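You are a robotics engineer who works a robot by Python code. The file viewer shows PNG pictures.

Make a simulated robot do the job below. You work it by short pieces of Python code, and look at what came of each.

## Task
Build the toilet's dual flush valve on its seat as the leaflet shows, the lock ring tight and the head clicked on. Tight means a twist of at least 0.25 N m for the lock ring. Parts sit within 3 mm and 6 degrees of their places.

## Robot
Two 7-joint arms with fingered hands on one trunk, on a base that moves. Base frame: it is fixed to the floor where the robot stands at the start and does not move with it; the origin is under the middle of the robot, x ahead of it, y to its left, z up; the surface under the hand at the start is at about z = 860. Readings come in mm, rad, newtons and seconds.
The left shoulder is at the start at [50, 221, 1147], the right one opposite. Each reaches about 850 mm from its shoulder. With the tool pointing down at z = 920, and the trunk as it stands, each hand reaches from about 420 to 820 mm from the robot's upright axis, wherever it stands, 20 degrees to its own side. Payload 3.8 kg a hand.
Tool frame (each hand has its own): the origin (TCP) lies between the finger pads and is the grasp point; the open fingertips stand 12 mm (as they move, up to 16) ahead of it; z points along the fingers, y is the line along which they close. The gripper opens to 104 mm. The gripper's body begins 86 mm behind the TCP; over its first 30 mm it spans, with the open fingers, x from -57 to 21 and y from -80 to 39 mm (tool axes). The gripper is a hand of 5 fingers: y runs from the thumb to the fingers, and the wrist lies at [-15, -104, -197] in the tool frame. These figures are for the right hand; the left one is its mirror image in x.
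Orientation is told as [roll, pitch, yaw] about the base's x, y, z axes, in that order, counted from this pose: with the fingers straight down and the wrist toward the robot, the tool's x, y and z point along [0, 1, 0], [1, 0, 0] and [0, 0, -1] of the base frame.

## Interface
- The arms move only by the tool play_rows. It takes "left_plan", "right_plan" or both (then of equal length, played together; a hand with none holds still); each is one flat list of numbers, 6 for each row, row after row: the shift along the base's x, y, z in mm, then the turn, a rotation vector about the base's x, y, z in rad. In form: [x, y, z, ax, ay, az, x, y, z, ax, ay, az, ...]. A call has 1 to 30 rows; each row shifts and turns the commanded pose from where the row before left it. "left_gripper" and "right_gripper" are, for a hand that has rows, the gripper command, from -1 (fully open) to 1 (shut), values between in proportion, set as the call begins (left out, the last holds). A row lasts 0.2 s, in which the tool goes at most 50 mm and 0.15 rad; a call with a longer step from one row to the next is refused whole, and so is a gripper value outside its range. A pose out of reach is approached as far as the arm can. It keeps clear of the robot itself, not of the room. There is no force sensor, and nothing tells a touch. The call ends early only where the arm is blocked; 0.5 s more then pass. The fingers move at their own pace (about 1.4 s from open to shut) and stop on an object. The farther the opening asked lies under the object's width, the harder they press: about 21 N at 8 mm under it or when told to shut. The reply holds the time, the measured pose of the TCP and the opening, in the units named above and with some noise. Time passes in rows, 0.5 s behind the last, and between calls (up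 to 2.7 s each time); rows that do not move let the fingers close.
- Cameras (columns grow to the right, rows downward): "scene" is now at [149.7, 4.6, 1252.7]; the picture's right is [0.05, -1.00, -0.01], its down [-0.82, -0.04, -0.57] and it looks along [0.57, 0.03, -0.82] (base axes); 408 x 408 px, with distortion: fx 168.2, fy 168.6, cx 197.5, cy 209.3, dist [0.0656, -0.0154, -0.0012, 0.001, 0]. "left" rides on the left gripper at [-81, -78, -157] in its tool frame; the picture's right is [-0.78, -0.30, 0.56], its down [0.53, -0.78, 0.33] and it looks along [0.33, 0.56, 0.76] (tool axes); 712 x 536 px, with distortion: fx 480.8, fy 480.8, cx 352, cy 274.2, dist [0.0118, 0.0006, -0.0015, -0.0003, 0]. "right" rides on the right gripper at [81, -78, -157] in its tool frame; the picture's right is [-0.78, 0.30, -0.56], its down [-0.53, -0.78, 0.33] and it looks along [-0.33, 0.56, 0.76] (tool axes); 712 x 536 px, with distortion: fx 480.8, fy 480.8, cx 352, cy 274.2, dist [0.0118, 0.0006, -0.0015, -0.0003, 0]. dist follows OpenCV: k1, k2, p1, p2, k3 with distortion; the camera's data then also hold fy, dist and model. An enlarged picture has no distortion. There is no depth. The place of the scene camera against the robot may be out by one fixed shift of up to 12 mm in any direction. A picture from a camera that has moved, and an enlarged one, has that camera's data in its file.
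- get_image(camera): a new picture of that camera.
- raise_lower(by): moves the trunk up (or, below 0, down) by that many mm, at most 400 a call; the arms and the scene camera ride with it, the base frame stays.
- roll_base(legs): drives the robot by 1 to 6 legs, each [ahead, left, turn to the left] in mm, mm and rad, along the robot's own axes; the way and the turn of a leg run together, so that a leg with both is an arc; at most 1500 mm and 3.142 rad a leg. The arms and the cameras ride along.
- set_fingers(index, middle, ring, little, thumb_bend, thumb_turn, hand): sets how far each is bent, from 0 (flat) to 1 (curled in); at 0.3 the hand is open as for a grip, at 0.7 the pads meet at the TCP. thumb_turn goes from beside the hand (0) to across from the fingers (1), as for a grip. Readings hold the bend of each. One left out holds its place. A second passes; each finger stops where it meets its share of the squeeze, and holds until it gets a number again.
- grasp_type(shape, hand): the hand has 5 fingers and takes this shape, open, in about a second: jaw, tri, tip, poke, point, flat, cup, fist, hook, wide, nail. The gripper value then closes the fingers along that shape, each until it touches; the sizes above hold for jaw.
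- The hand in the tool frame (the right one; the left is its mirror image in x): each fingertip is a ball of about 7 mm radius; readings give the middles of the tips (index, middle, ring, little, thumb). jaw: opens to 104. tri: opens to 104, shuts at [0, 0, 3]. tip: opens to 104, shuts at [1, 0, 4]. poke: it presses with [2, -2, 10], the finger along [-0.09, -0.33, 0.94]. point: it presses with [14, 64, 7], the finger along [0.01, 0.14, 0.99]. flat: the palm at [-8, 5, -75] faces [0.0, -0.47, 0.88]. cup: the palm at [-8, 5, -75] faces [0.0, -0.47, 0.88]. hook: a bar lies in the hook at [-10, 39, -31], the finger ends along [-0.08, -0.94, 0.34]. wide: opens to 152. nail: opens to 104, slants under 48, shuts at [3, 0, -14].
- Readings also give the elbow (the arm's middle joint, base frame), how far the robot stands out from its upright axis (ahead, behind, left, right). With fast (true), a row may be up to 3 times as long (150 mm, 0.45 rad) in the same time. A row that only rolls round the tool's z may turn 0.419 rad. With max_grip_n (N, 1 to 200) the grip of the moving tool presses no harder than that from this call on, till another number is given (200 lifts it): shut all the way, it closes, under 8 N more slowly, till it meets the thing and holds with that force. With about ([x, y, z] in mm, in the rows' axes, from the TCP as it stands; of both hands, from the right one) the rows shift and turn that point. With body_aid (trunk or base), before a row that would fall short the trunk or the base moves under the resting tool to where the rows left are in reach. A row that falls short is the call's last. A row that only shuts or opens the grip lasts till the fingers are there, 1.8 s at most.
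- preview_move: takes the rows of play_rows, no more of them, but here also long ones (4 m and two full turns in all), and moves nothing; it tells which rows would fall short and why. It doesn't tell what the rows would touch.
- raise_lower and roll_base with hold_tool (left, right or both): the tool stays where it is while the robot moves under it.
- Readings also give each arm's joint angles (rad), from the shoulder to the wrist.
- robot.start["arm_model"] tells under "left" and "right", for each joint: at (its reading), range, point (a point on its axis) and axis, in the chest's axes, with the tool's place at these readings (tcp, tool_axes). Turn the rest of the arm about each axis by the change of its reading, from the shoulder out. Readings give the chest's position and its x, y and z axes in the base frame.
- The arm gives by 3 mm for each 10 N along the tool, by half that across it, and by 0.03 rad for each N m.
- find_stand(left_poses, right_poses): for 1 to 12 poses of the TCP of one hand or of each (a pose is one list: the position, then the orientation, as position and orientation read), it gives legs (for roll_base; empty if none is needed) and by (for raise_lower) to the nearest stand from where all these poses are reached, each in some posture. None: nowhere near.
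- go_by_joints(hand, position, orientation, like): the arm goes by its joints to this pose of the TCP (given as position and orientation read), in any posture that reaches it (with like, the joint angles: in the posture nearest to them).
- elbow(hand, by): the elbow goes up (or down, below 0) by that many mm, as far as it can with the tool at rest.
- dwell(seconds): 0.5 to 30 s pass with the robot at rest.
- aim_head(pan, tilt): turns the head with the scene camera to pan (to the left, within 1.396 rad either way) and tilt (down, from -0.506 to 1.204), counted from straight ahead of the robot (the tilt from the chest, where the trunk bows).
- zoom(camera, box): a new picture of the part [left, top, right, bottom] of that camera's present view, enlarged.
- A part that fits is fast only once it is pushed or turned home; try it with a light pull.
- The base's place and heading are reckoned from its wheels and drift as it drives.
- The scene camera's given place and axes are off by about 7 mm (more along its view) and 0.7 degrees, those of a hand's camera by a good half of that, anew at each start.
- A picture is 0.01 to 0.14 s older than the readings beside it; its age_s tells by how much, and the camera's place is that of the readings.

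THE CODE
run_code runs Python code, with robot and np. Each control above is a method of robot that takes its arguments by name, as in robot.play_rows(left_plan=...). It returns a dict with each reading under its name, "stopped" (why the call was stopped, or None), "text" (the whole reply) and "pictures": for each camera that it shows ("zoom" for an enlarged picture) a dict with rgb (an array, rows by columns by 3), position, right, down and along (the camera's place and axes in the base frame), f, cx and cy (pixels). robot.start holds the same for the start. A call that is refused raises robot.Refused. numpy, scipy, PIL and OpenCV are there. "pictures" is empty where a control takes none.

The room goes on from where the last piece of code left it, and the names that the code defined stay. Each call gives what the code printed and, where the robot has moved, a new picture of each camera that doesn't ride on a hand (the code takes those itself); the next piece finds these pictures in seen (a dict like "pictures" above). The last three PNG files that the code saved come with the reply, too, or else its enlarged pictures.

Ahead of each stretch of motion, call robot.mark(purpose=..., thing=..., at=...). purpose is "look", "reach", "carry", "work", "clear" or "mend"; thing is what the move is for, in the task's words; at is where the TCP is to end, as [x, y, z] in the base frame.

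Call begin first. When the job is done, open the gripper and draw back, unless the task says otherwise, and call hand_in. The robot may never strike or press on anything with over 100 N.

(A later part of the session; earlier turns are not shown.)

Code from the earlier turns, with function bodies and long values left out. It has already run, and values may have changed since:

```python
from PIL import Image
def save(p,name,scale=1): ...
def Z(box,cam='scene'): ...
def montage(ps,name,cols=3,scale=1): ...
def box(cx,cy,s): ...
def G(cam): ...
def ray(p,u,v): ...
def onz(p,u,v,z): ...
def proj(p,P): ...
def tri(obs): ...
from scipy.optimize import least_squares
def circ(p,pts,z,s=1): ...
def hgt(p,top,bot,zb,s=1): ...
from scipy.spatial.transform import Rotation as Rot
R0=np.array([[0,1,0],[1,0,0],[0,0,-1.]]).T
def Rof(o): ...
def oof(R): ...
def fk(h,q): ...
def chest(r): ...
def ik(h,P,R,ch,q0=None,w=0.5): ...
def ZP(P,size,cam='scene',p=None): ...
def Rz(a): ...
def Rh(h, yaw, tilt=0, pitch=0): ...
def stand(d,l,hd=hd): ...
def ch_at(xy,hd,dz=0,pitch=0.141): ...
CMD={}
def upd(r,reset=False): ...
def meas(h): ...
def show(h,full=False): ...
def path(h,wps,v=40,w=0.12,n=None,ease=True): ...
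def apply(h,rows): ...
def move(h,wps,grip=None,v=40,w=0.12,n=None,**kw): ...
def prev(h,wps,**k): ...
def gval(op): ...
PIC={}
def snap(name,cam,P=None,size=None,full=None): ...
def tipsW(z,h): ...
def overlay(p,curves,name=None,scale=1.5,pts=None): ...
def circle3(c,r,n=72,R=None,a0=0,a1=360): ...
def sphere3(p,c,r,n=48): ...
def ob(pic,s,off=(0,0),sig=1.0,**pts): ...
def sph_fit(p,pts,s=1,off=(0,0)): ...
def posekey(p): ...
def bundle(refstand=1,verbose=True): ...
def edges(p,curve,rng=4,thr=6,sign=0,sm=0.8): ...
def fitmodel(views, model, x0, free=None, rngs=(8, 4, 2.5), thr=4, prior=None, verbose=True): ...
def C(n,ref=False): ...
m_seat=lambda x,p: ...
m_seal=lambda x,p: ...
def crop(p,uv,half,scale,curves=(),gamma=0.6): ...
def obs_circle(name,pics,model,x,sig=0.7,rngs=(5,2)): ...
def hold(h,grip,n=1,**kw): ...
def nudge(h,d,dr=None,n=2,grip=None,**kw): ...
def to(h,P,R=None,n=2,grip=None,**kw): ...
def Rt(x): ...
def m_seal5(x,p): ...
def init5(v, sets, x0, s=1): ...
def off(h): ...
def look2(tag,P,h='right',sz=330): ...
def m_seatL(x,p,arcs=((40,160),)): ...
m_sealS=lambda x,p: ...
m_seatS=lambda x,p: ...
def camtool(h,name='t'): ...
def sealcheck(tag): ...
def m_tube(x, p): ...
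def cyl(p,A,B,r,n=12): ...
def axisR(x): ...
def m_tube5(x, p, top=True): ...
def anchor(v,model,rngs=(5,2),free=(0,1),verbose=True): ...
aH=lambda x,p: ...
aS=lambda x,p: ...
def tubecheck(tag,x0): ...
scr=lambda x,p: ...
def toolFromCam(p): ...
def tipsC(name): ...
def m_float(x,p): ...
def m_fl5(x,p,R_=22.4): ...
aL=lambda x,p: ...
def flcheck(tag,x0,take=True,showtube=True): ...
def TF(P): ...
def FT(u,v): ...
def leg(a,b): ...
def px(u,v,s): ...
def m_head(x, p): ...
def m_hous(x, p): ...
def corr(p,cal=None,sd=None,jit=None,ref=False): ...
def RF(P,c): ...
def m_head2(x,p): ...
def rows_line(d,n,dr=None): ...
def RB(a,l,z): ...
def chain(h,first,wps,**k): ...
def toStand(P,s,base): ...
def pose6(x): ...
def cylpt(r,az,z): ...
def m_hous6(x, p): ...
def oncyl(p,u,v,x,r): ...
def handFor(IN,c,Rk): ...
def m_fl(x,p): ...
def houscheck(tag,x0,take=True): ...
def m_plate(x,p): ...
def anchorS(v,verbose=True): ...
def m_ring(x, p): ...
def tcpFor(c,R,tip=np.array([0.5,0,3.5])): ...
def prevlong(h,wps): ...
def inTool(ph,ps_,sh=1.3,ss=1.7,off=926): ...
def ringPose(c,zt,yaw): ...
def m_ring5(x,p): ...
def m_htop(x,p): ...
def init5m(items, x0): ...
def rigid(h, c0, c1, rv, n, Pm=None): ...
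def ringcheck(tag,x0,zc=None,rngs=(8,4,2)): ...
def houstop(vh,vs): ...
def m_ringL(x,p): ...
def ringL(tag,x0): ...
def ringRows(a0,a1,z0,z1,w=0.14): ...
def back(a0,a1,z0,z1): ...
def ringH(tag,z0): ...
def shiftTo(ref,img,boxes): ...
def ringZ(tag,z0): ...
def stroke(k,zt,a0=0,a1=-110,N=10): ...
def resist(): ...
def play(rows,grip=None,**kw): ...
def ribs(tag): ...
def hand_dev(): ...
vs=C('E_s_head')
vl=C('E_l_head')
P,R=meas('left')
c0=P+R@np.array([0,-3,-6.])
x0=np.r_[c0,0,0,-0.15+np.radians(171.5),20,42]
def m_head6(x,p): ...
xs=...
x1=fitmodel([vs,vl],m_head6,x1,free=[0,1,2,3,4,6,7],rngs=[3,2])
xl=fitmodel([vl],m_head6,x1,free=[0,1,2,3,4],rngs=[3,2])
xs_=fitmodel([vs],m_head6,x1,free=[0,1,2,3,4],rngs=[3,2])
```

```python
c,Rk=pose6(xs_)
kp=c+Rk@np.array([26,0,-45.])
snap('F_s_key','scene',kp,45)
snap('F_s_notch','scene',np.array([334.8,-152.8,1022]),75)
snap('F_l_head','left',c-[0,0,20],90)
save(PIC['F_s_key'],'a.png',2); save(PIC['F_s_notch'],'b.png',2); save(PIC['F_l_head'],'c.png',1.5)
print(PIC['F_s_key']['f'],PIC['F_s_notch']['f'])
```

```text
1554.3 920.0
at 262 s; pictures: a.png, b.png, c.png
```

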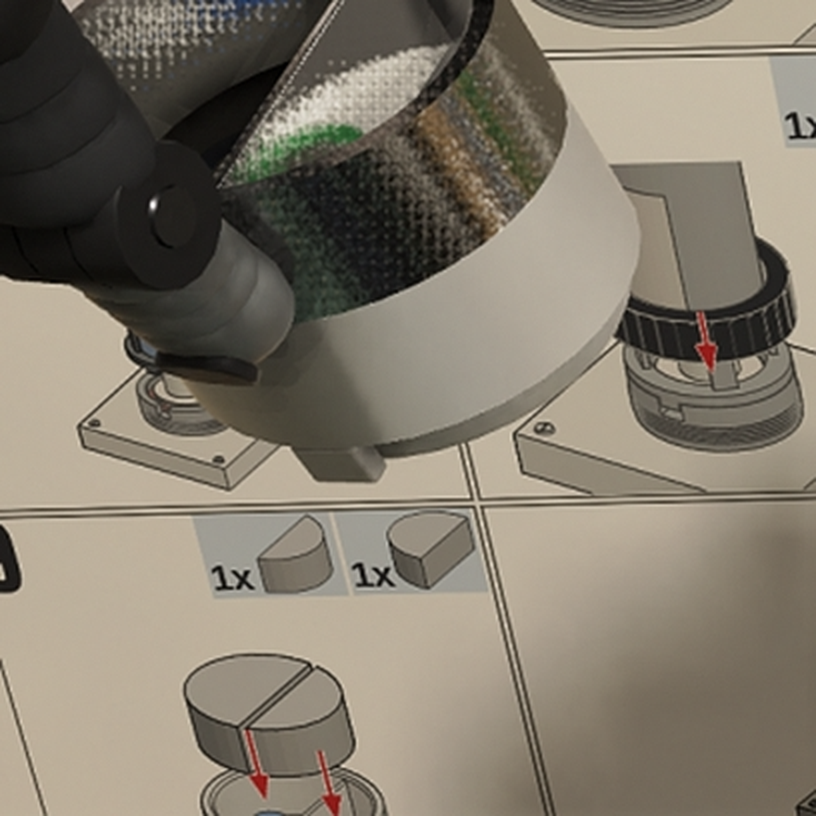

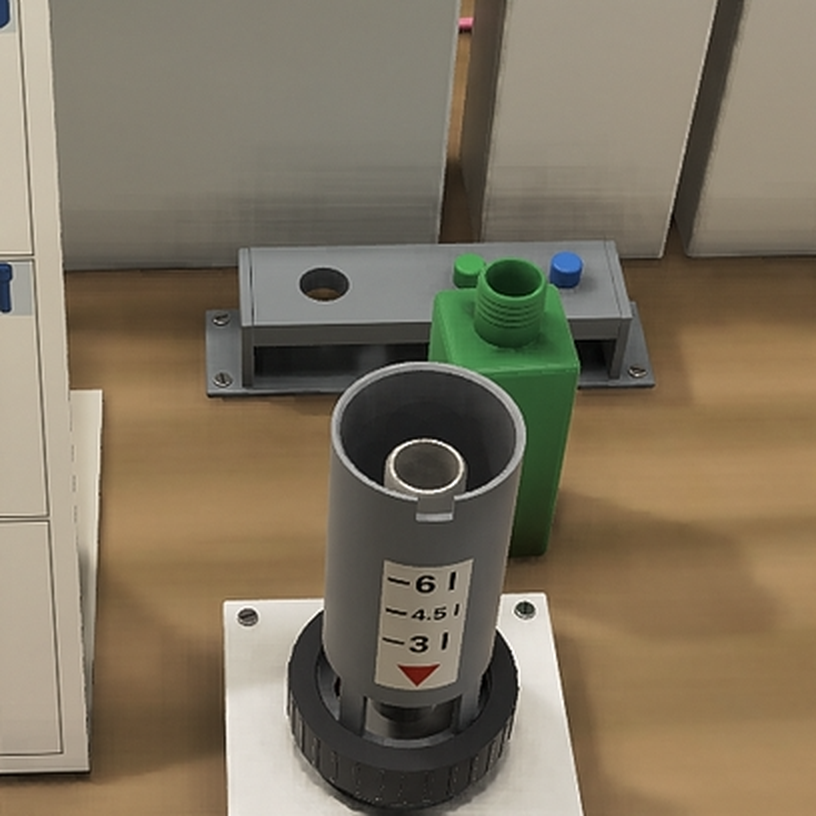

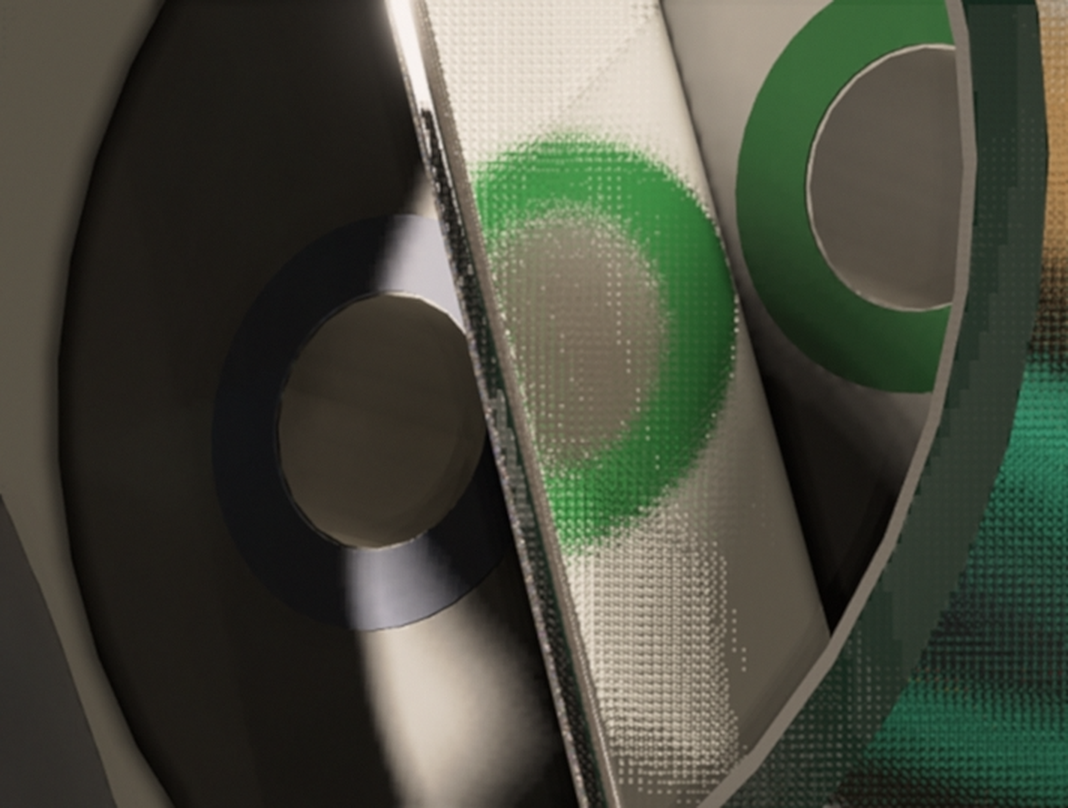

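```python
vk=C('F_s_key'); xk=fitmodel([vk],m_head6,xs_,free=[0,1,2],rngs=[3,2],prior=[1,1,1,1,1,1,1,1])
for u,v in [(291,447),(353,449),(314,480),(378,483)]:
    print(oncyl(vk,*px(u,v,2),xk,27.8))
vn=C('F_s_notch')
xh=fitmodel([vn],m_htop,[334.8,-152.8,1027.4],free=[0,1],rngs=[4,2])
xh2=fitmodel([C('E_s_hous2')],m_htop,[334.8,-152.8,1027.4],free=[0,1],rngs=[4,2])
xh3=fitmodel([C('E_s_hous2')],m_htop,[334.8,-152.8,1027.4],rngs=[4,2])
for u,v in [(417,498),(454,497),(416,522),(453,521)]:
    print(oncyl(vn,*px(u,v,2),np.r_[xh,0,0,0],28.1))
v2=C('E_s_hous2')
im=overlay(v2,m_htop(xh2,v2),None,4)
Image.fromarray(im[380:960,580:1150]).resize((1140,1160),Image.LANCZOS).save('a.png')
# hand camera fit with holes
def m_headL(x,p):
    c,R=pose6(x); a=R[:,2]; b=-R[:,1]; f=c-a*x[6]
    L=[circle3(c,28,40,R,a0=35,a1=175),circle3(c,25.4,40,R,a0=35,a1=150),circle3(c-a*19.85,28,30,R,a0=45,a1=120),circle3(c-a*41.9,28,30,R,a0=40,a1=120),
       circle3(f+b*x[7],4.4,20,R,a0=170,a1=400),circle3(f-b*x[8],4.4,20,R,a0=170,a1=350),circle3(f-b*x[8],7.2,20,R,a0=190,a1=330)]
    return L
xL=np.r_[xl[:6],19.9,10,13.4]
xL=fitmodel([vl],m_headL,xL,free=[0,1,2,3,4,5],rngs=[6,3,2],thr=3)
overlay(vl,m_headL(xL,vl),'b.png',1.5)
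print(np.round(xL,3),np.degrees(xL[3:6]))
```

```text
fit [ 327.33  164.23 1157.93   -0.     -0.01    2.84   19.85   41.9 ] n 102 med 0.16
[ -5.56 -42.23]
[ 10.56 -42.4 ]
[ -6.46 -48.73]
[ 10.37 -49.01]
fit [ 335.79 -153.47 1027.4 ] n 114 med 0.38
fit [ 335.85 -153.53 1027.4 ] n 115 med 0.38
fit [ 336.38 -153.74 1026.79] n 115 med 0.43
[156.98   1.3 ]
[178.08   1.56]
[157.75  -8.78]
[179.23  -8.72]
fit [ 327.05  161.86 1160.21    0.     -0.01    2.89   19.9    10.     13.4 ] n 186 med 0.35
[ 327.05  161.86 1160.21    0.     -0.01    2.89   19.9    10.     13.4 ] [  0.08  -0.85 165.57]
at 262 s; pictures: a.png, b.png
```

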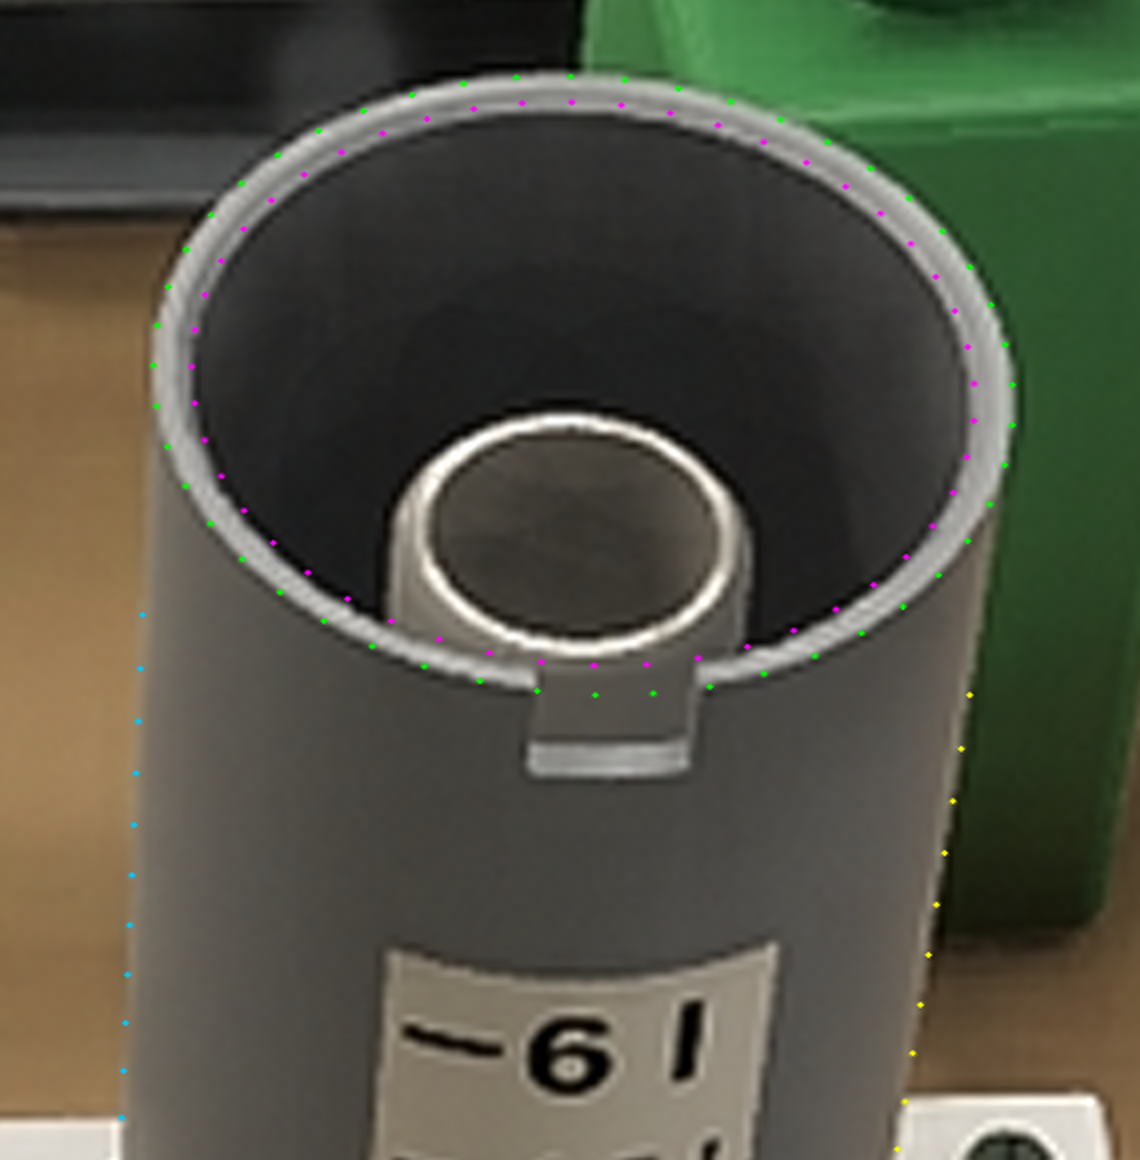

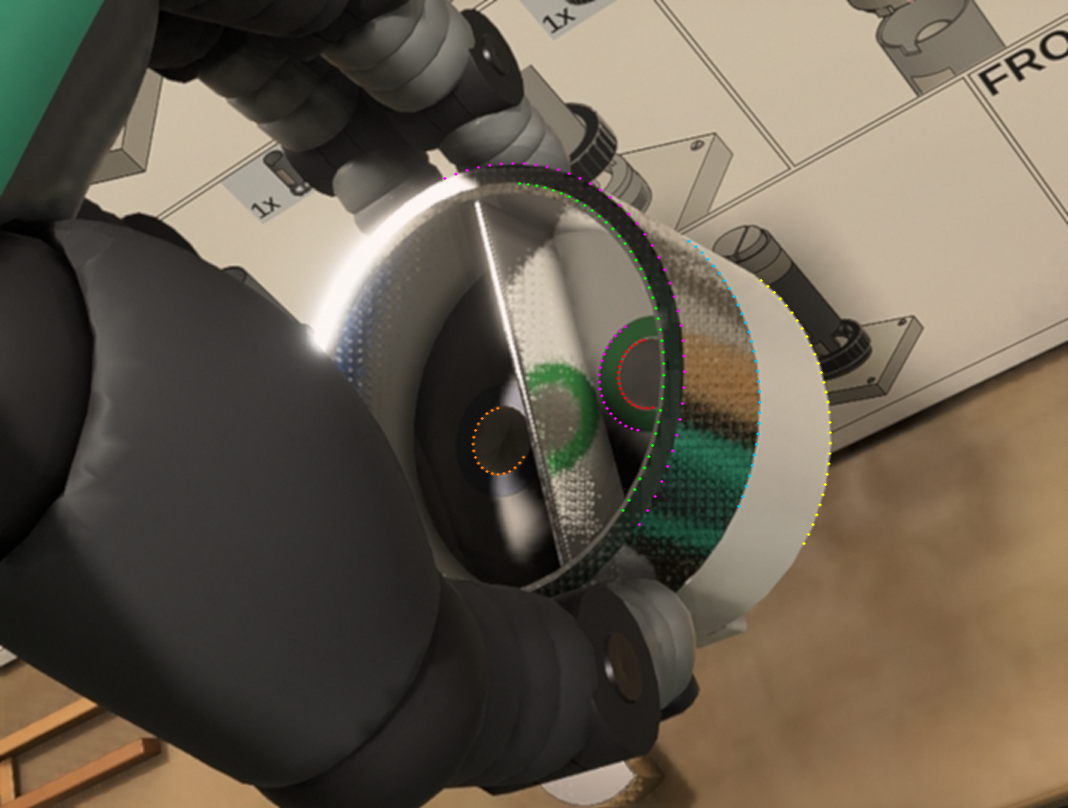

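```python
for u,v in [(400,457),(450,451),(520,420),(580,372),(612,335)]:
    print(oncyl(vk,*px(u,v,2),xk,25.0))
P,R=meas('left')
c=np.array([327.3,163.3,1158.5]); Rk=pose6([0,0,0,0,-0.012,np.radians(165.3)])[1]
INH=(R.T@(c-P),R.T@Rk); print(INH[0])
HT=np.array([335.3,-153.2,1027.4]); NAZ=np.radians(168.1)
Ph,Rhd=handFor(INH,HT+[0,0,42+22],Rz(NAZ)); print(Ph,Rot.from_matrix(Rhd@R0.T).as_euler('xyz'))
wps=[(np.array([334,-60,1135.]),Rhd),(Ph+[0,4,18],Rhd),(Ph,Rhd)]
prev('left',wps+[(Ph-[0,0,25],Rhd)])
```

```text
[ 16.18 -47.62]
[ 28.95 -48.49]
[ 49.23 -48.19]
[ 70.81 -47.46]
[ 86.58 -47.43]
[ 0.2  -3.48 -9.  ]
[ 338.62 -153.74 1082.36] [ 0.    0.01 -0.1 ]
every row is in reach
left fingertips at the last pose, as now bent (base frame): [[365.0, -164.0, 1054.0], [367.0, -147.0, 1055.0], [337.0, -128.0, 1123.0], [338.0, -116.0, 1128.0], [302.0, -150.0, 1055.0]]
at 262 s; pictures: scene
```

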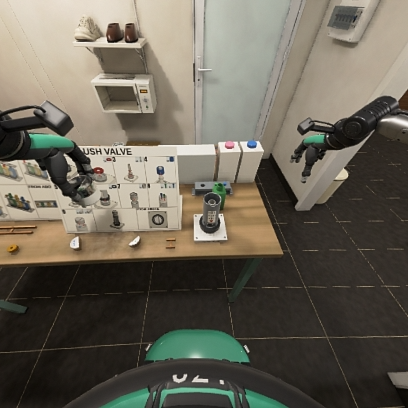

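```python
Ph,Rhd=handFor(INH,HT+[0,0,42+17],Rz(NAZ))
robot.mark(purpose='carry',thing='head',at=[float(v) for v in Ph-[0,0,17]])
wps=[(np.array([336,-70,1130.]),Rhd),(Ph+[0,5,18],Rhd),(Ph,Rhd)]
move('left',wps,v=38); show('left',True)
snap('G_s_head','scene',HT+[0,0,15],68); snap('G_l_head','left',HT+[0,0,15],300)
save(PIC['G_s_head'],'a.png',2); save(PIC['G_l_head'],'b.png',1.5)
```

```text
TEXT: ["left joints allow a turn about the tool's z of: [2.793, -1.745]"]
left t 264.4 pos [ 335.1 -154.5 1073.3] ori [0.0, 0.013, -0.1] open 46.0 | meas-cmd [-3.5 -0.8 -4.1] [-0.  0.  1.]
left t 264.4 pos [ 335.1 -154.5 1073.3] ori [0.0, 0.013, -0.1] open 46.0 | meas-cmd [-3.5 -0.8 -4.1] [-0.  0.  1.]
  tips [[-8.1, 27.7, 4.2], [9.8, 27.8, 3.3], [25.8, -3.8, -65.7], [37.1, -4.5, -70.3], [0.6, -36.0, 3.2]] bend [0.54, 0.54, 1.0, 1.0, 0.51, 1.0] 
  q [1.129, 0.209, -1.18, 1.693, 0.494, -1.765, 1.307] elbow [212.7, 185.8, 1181.8] chest [-149.0, 12.9, 1304.0] [0.9693, -0.2451, -0.0196] base [-124.7, 9.4, -0.247]
at 264 s; pictures: scene, a.png, b.png
```

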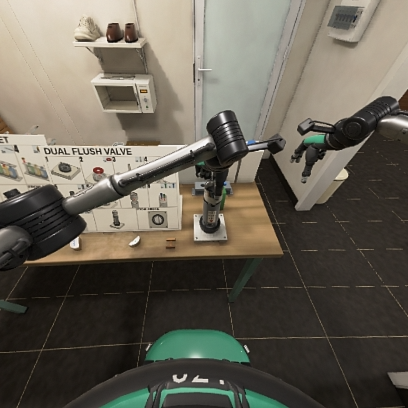

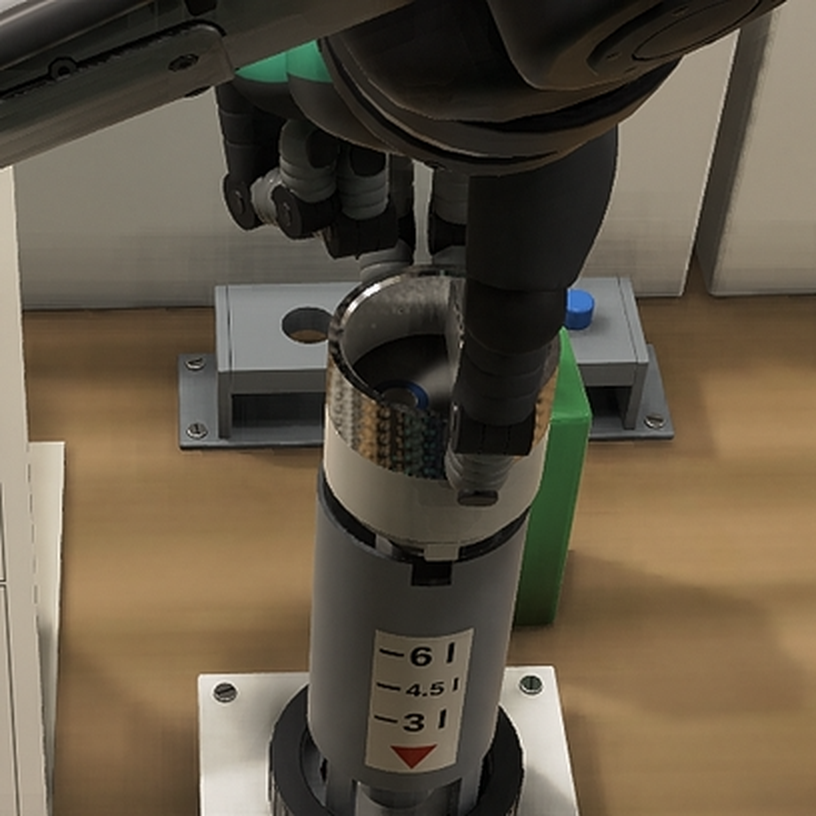

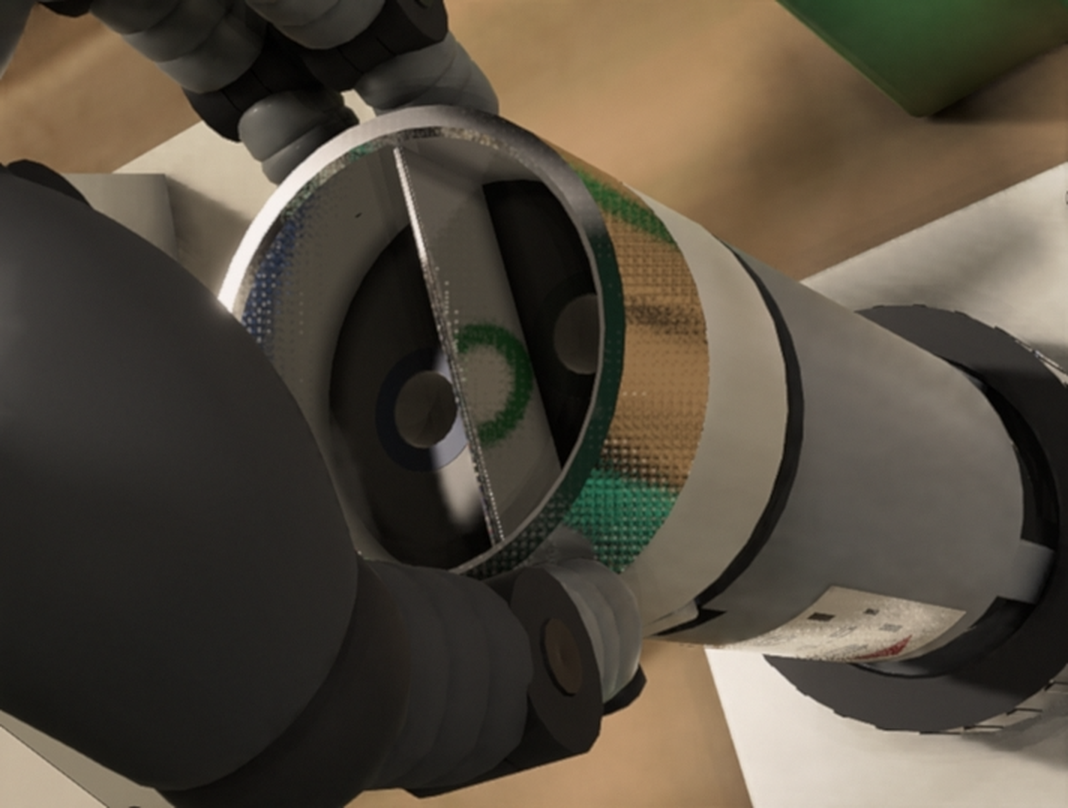

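```python
r=robot.get_image(camera='left'); print({k:r[k] for k in r if k.startswith('left') or k=='clock'})
def m_pairH(x,p):
    # 0-5 head pose, 6-8 housing top
    c,R=pose6(x); a=R[:,2]; b=-R[:,1]; f=c-a*19.9; h=np.array(x[6:9]); Rn=Rz(NAZ)
    if p['cam']=='left':
        L=[circle3(c,28,40,R,a0=35,a1=235),circle3(c,25.4,40,R,a0=35,a1=150),circle3(c-a*19.85,28,30,R,a0=45,a1=120),circle3(c-a*41.9,28,30,R,a0=25,a1=120),
           circle3(f+b*10,4.4,20,R,a0=170,a1=400),circle3(f-b*13.4,4.4,20,R,a0=190,a1=330),circle3(h,28.1,30,Rn,a0=20,a1=120)]
        L+=[cyl(p,h-[0,0,6],h-[0,0,85],28.1,16)[0],cyl(p,h-[0,0,30],h-[0,0,85],28.1,16)[1]]
    else:
        L=[circle3(c,28,40,R,a0=185,a1=355),circle3(c-a*19.85,28,30,R,a0=-85,a1=-2),circle3(c-a*41.9,28,40,R,a0=-85,a1=70),circle3(h,28.1,24,Rn,a0=-80,a1=-14),circle3(h,28.1,24,Rn,a0=14,a1=65)]
        L+=cyl(p,h-[0,0,6],h-[0,0,75],28.1,16)+cyl(p,c-a*23,c-a*40,28,8)
    return L
def inhand(h,IN):
    P,R=meas(h); c=P+R@IN[0]; Rk=R@IN[1]; yaw=np.arctan2(Rk[1,0],Rk[0,0]); rv=Rot.from_matrix(Rk@Rz(yaw).T).as_rotvec(); return np.r_[c,rv[:2],yaw]
x0=np.r_[inhand('left',INH),HT]; print(x0)
vs=C('G_s_head'); vl=C('G_l_head')
xa=fitmodel([vs],m_pairH,x0,free=[0,1,2,6,7],rngs=[6,3,2],prior=[3]*9)
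xb=fitmodel([vl],m_pairH,x0,free=[0,1,2,5,6,7],rngs=[12,6,3,2],prior=[3,3,3,1,1,0.02,3,3,3],thr=4)
overlay(vs,m_pairH(xa,vs),'a.png',2.5); overlay(vl,m_pairH(xb,vl),'b.png',1.5)
```

```text
{}
[ 331.78 -153.96 1082.34   -0.      0.      2.94  335.3  -153.2  1027.4 ]
fit [ 332.37 -153.76 1081.63   -0.      0.      2.94  336.09 -153.65 1027.4 ] n 178 med 0.17
fit [ 332.05 -155.47 1082.85   -0.      0.      2.95  337.27 -152.29 1027.4 ] n 219 med 0.35
at 264 s; pictures: a.png, b.png
```

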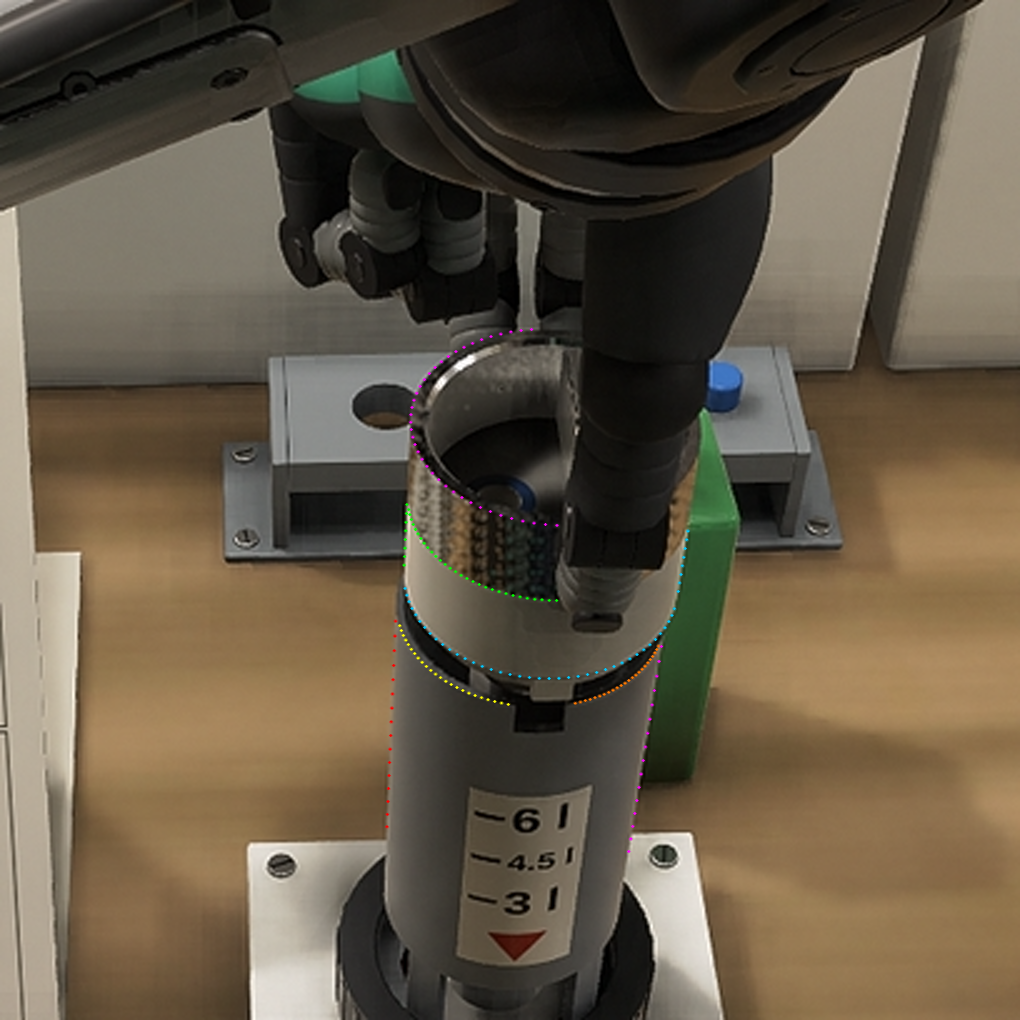

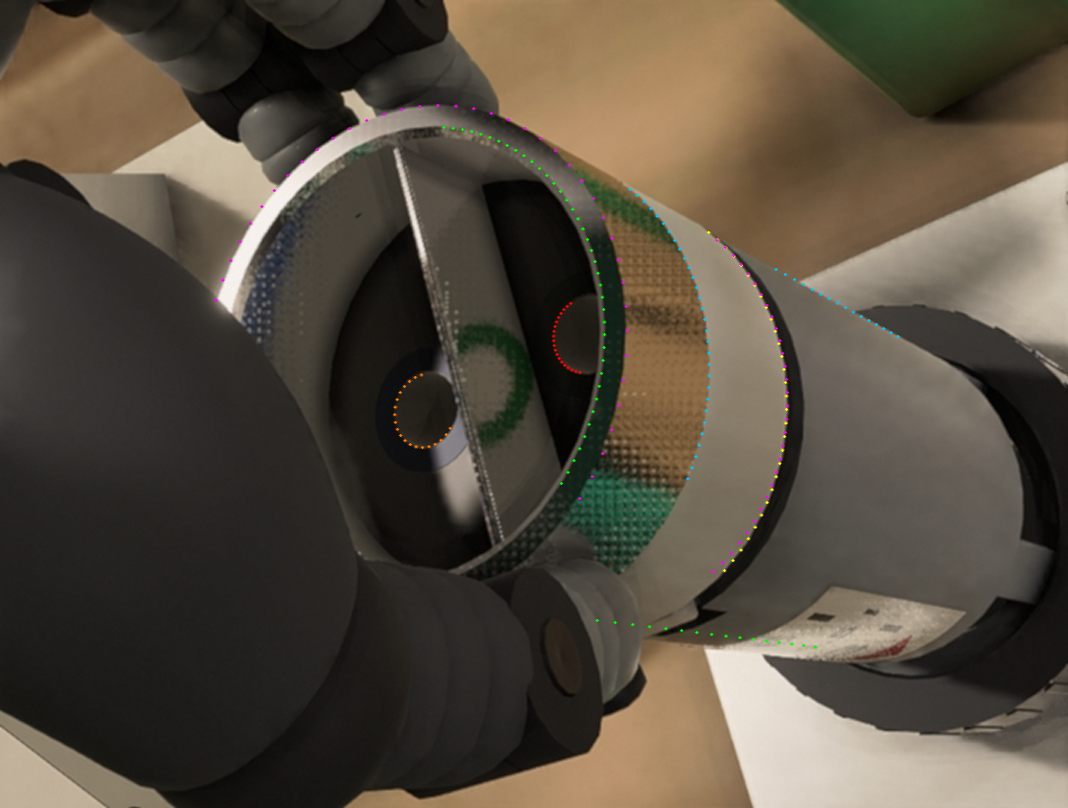

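```python
xb0=xb.copy(); xb0[6:9]=xb[:3]+(xa[6:9]-xa[:3])
xb=fitmodel([vl],m_pairH,xb0,free=[0,1,2,5,6,7],rngs=[5,3,2],prior=[3,3,3,1,1,0.02,3,3,3],thr=3)
def joint(views,model,x0,free,trans,rngs=(2,2),thr=4,prior=None,ts=2.0):
    # one shift per further view; trans: index triples that are positions
    x=np.array(x0,float); xi=x.copy(); T=np.array([v.get('sh',np.zeros(3)) for v in views[1:]],float).ravel()
    def vv(T):
        out=[views[0]]
        for k,v in enumerate(views[1:]):
            q=dict(v); q['position']=np.array(v['position'])+T[3*k:3*k+3]; out.append(q)
        return out
    for rng in rngs:
        V=vv(T); E=[[edges(p,c,rng,thr) for c in model(x,p)] for p in V]
        def f(y):
            xx=x.copy(); xx[free]=y[:len(free)]; r=[]
            for p,Ep in zip(vv(y[len(free):]),E):
                for c,e in zip(model(xx,p),Ep):
                    if len(e): r.append(((proj(p,c[e[:,0].astype(int)])-e[:,1:3])*e[:,3:5]).sum(1))
            r.append(y[len(free):]/ts*0.3)
            if prior is not None: r.append((y[:len(free)]-xi[free])/np.array(prior,float)[free])
            return np.concatenate(r)
        s=least_squares(f,np.r_[x[free],T],loss='cauchy',f_scale=0.5); x[free]=s.x[:len(free)]; T=s.x[len(free):]
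    print('joint',np.round(x,3),'shift',T.round(2),'med',np.median(np.abs(s.fun)).round(2))
    return x,vv(T)
vl['sh']=xa[:3]-xb[:3]
xj,V=joint([vs,vl],m_pairH,xa,[0,1,2,3,4,5,6,7],None,prior=[3,3,3,.02,.02,.02,3,3,3])
print('scene d',xa[6:9]-xa[:3],'hand d',xb[6:9]-xb[:3],'joint',xj[6:9]-xj[:3],np.degrees(xj[3:6]))
overlay(V[0],m_pairH(xj,V[0]),'a.png',2.5); overlay(V[1],m_pairH(xj,V[1]),'b.png',1.5)
im=overlay(V[0],[],None,5); Image.fromarray(im[1100:1550,750:1400]).resize((1300,900),Image.LANCZOS).save('c.png')
```

```text
fit [ 332.05 -155.47 1082.85   -0.      0.      2.95  335.84 -154.96 1028.63] n 189 med 0.33
joint [ 332.61 -153.78 1081.44   -0.      0.01    2.96  336.1  -153.64 1027.4 ] shift [ 0.45  1.65 -1.27] med 0.21
scene d [  3.73   0.11 -54.23] hand d [  3.79   0.5  -54.23] joint [  3.48   0.14 -54.04] [ -0.05   0.26 169.33]
at 264 s; pictures: a.png, b.png, c.png
```

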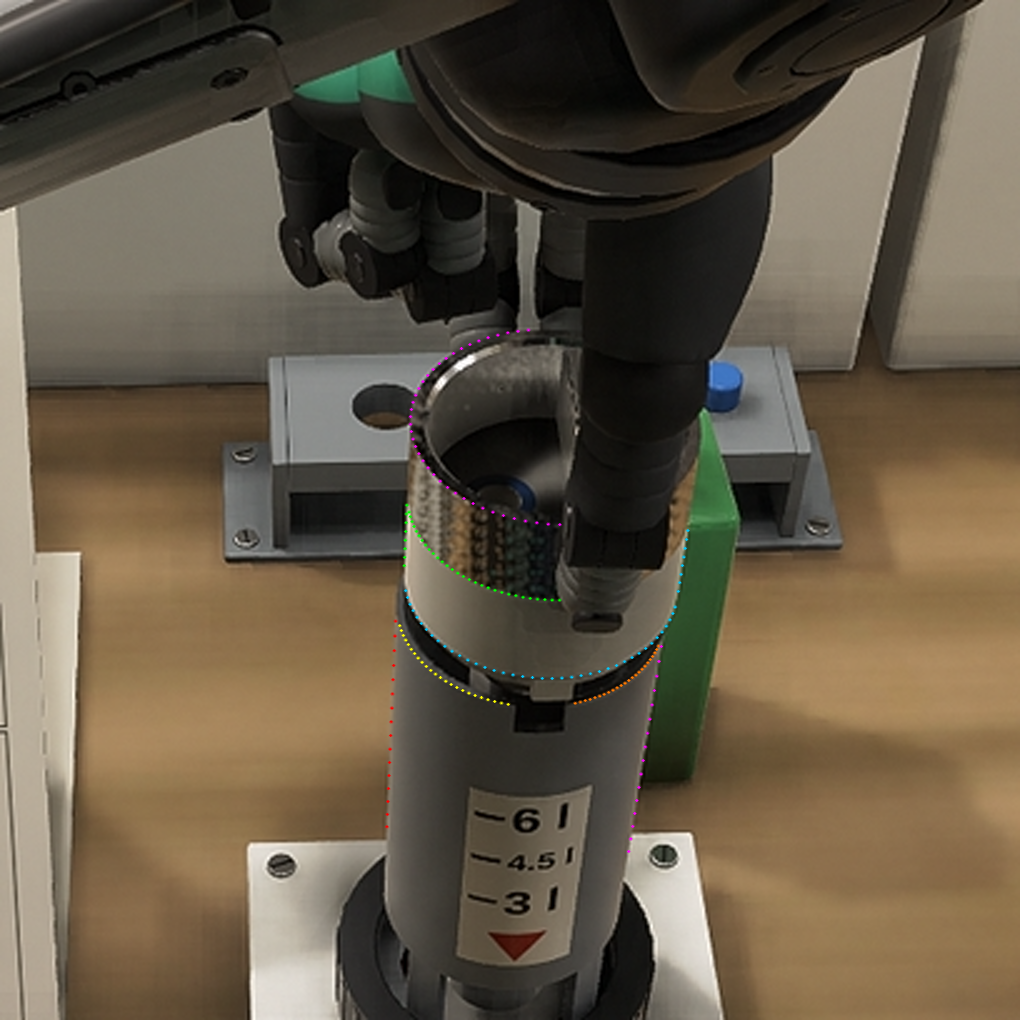

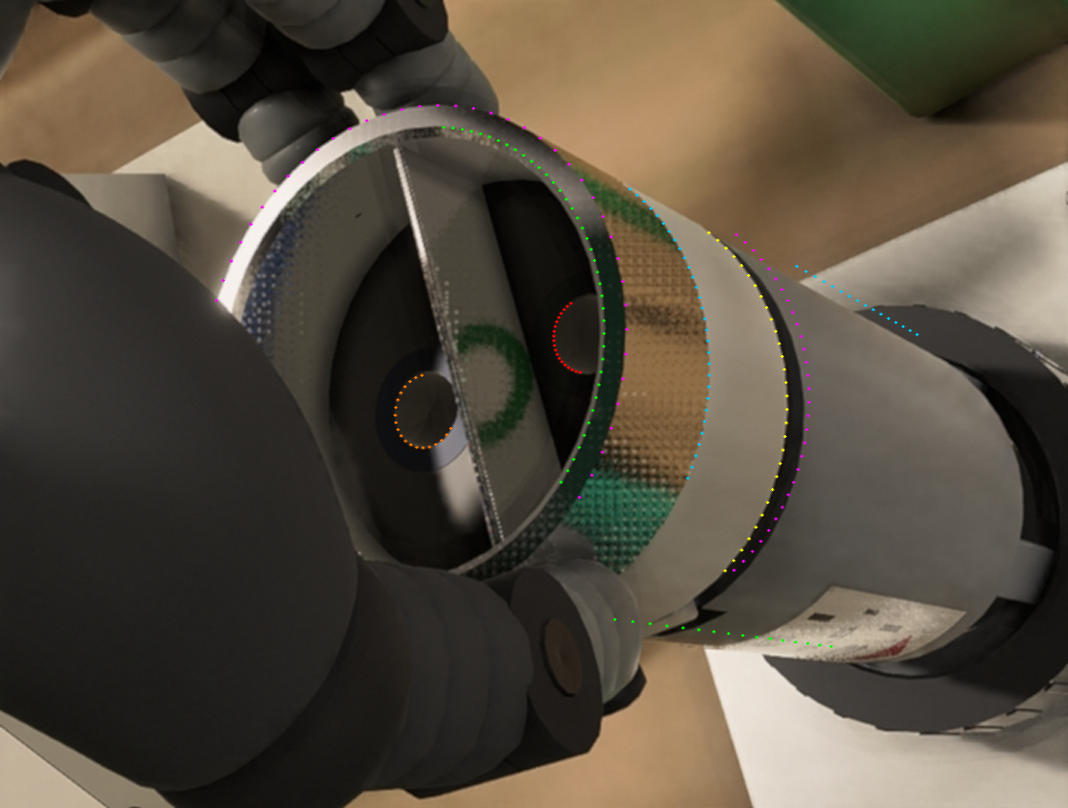

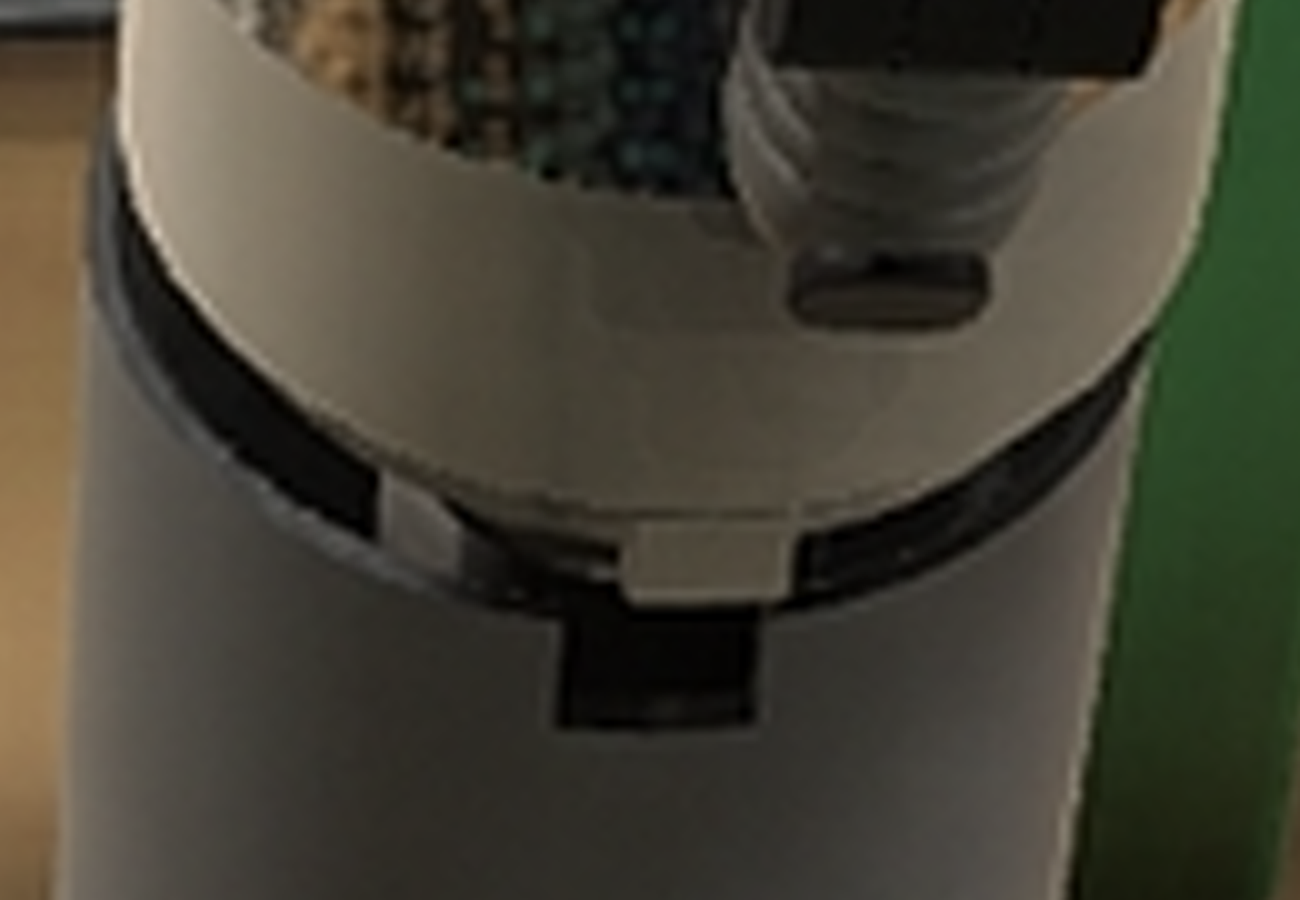

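```python
print(toolFromCam(PIC['G_l_head'])[0])
snap('G_s_head2','scene',HT+[0,0,15],68); snap('G_l_head2','left',HT+[0,0,15],300)
print(toolFromCam(PIC['G_l_head2'])[0], CMD['left'][0])
print(shiftTo(PIC['G_s_head'],PIC['G_s_head2'],[((160,190,260,260),8),((170,300,250,390),8)]))
vs=C('G_s_head2'); vl=C('G_l_head2')
xa=fitmodel([vs],m_pairH,xa,free=[0,1,2,6,7],rngs=[6,3,2],prior=[3]*9)
xb0=xb.copy(); xb0[6]-=2
xb=fitmodel([vl],m_pairH,xb0,free=[0,1,2,5,6,7],rngs=[6,3,2],prior=[3,3,3,1,1,0.02,3,3,3],thr=3)
print('scene d',xa[6:9]-xa[:3],'hand d',xb[6:9]-xb[:3])
overlay(vs,m_pairH(xa,vs),'a.png',2.5); overlay(vl,m_pairH(xb,vl),'b.png',1.5)
```

```text
[ 335.28 -157.12 1073.99]
[ 335.28 -157.12 1073.99] [ 338.6 -153.7 1077.4]
[(0.0, 0.0, 1.0), (0.0, 0.0, 1.0)]
fit [ 332.44 -153.78 1081.54   -0.      0.      2.94  336.09 -153.65 1027.4 ] n 179 med 0.15
fit [ 332.05 -155.46 1082.83   -0.      0.      2.95  334.35 -153.65 1028.63] n 229 med 0.32
scene d [  3.65   0.14 -54.14] hand d [  2.3    1.81 -54.21]
at 264 s; pictures: a.png, b.png
```

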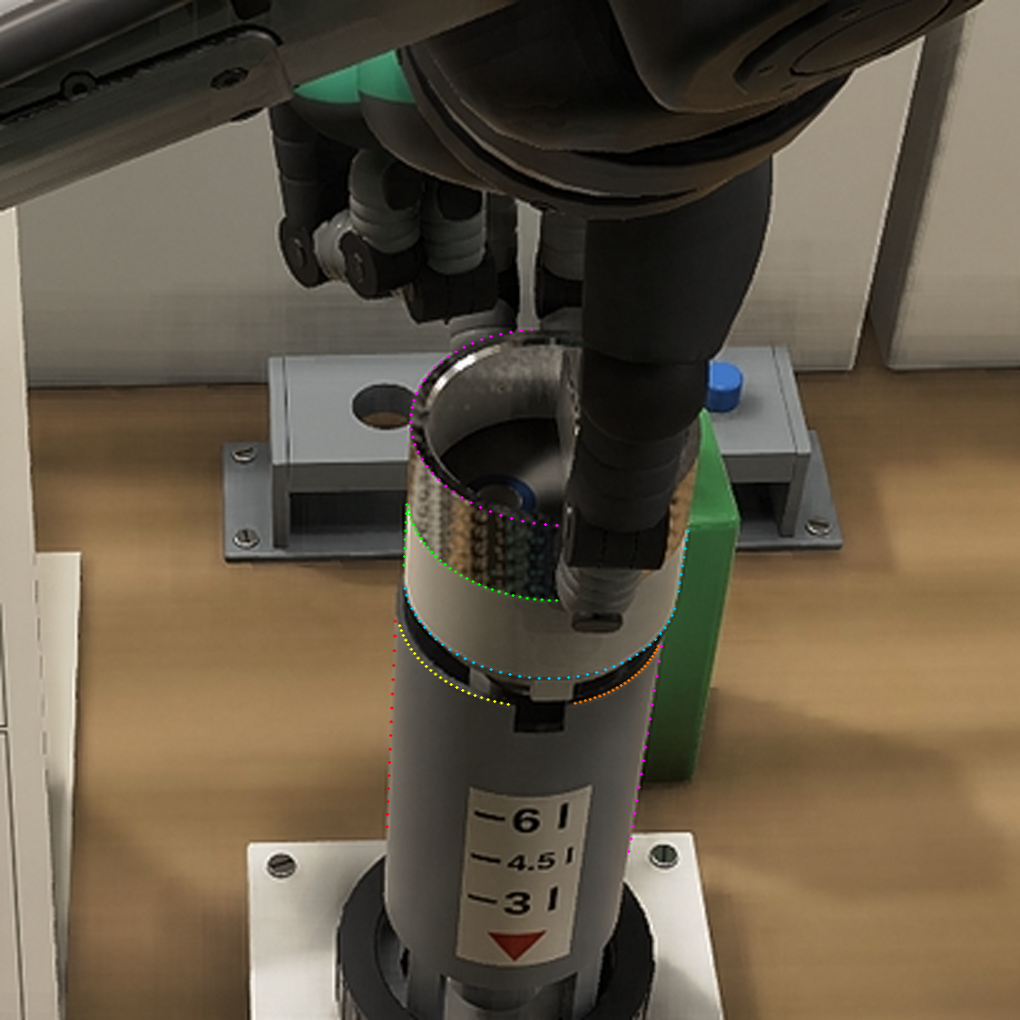

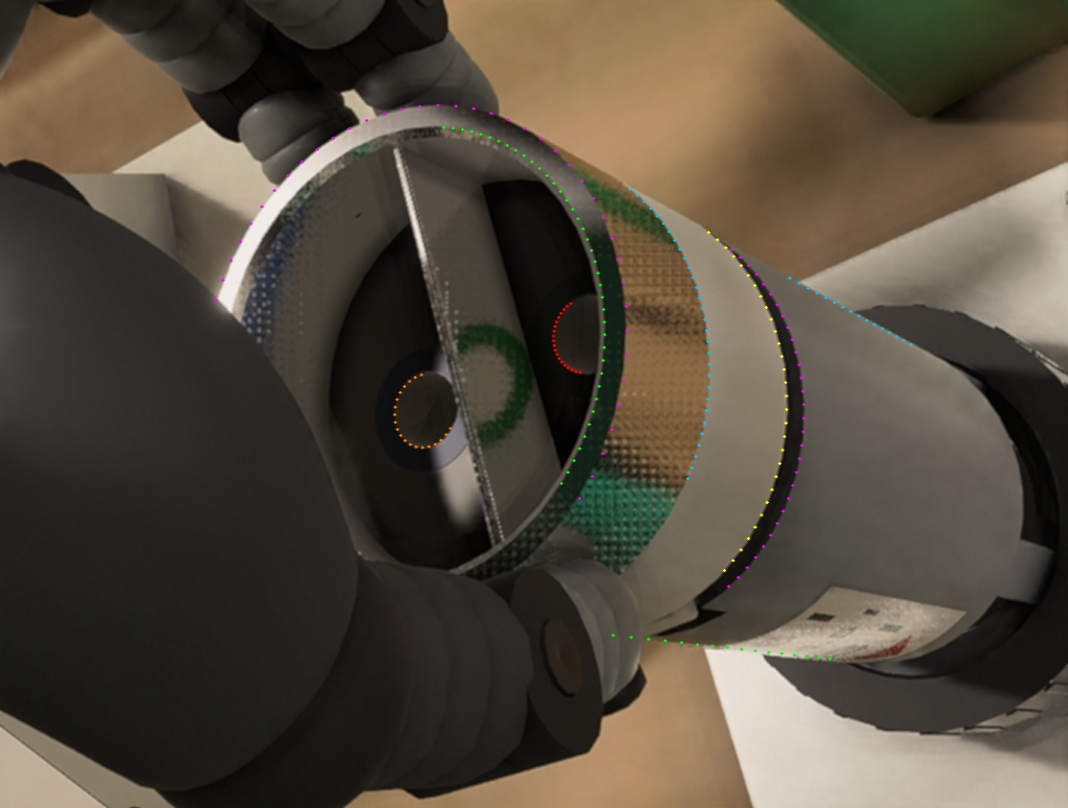

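```python
x0=xa.copy(); x0[:3]=xa[6:9]-[1.6,0.95,-52]
vl['sh']=x0[:3]-xb[:3]
xj,V=joint([vs,vl],m_pairH,x0,[0,1,2,3,4,5,6,7],None,rngs=(3,2,2),thr=3,prior=[3,3,3,.02,.02,.02,3,3,3],ts=4)
cb=xj[:3]-pose6(xj)[1][:,2]*45
print('d top',xj[6:9]-xj[:3],'d spigot',xj[6:9]-cb,np.degrees(xj[3:6]))
def cp(u,v): return px(750+u/2,1100+v/2,5)
for u,v in [(620,525),(800,520),(625,600),(793,598)]: print('key',oncyl(V[0],*cp(u,v),np.r_[xj[:5],0],27.8))
for u,v in [(562,625),(760,620),(557,728),(755,725)]: print('notch',oncyl(V[0],*cp(u,v),np.r_[xj[6:9],0,0,0],28.1))
overlay(V[0],m_pairH(xj,V[0]),'a.png',2.5); overlay(V[1],m_pairH(xj,V[1]),'b.png',1.5)
```

```text
joint [ 334.85 -154.66 1078.9    -0.      0.01    2.96  336.09 -153.53 1027.4 ] shift [ 2.56  0.74 -3.73] med 0.25
d top [  1.24   1.13 -51.5 ] d spigot [ 1.63  1.16 -6.5 ] [ -0.04   0.5  169.39]
key [158.96 -43.28]
key [177.56 -43.19]
key [160.22 -48.74]
key [177.79 -48.98]
notch [157.48  -0.29]
notch [178.01  -0.1 ]
notch [158.01  -8.15]
notch [178.85  -8.25]
at 264 s; pictures: a.png, b.png
```

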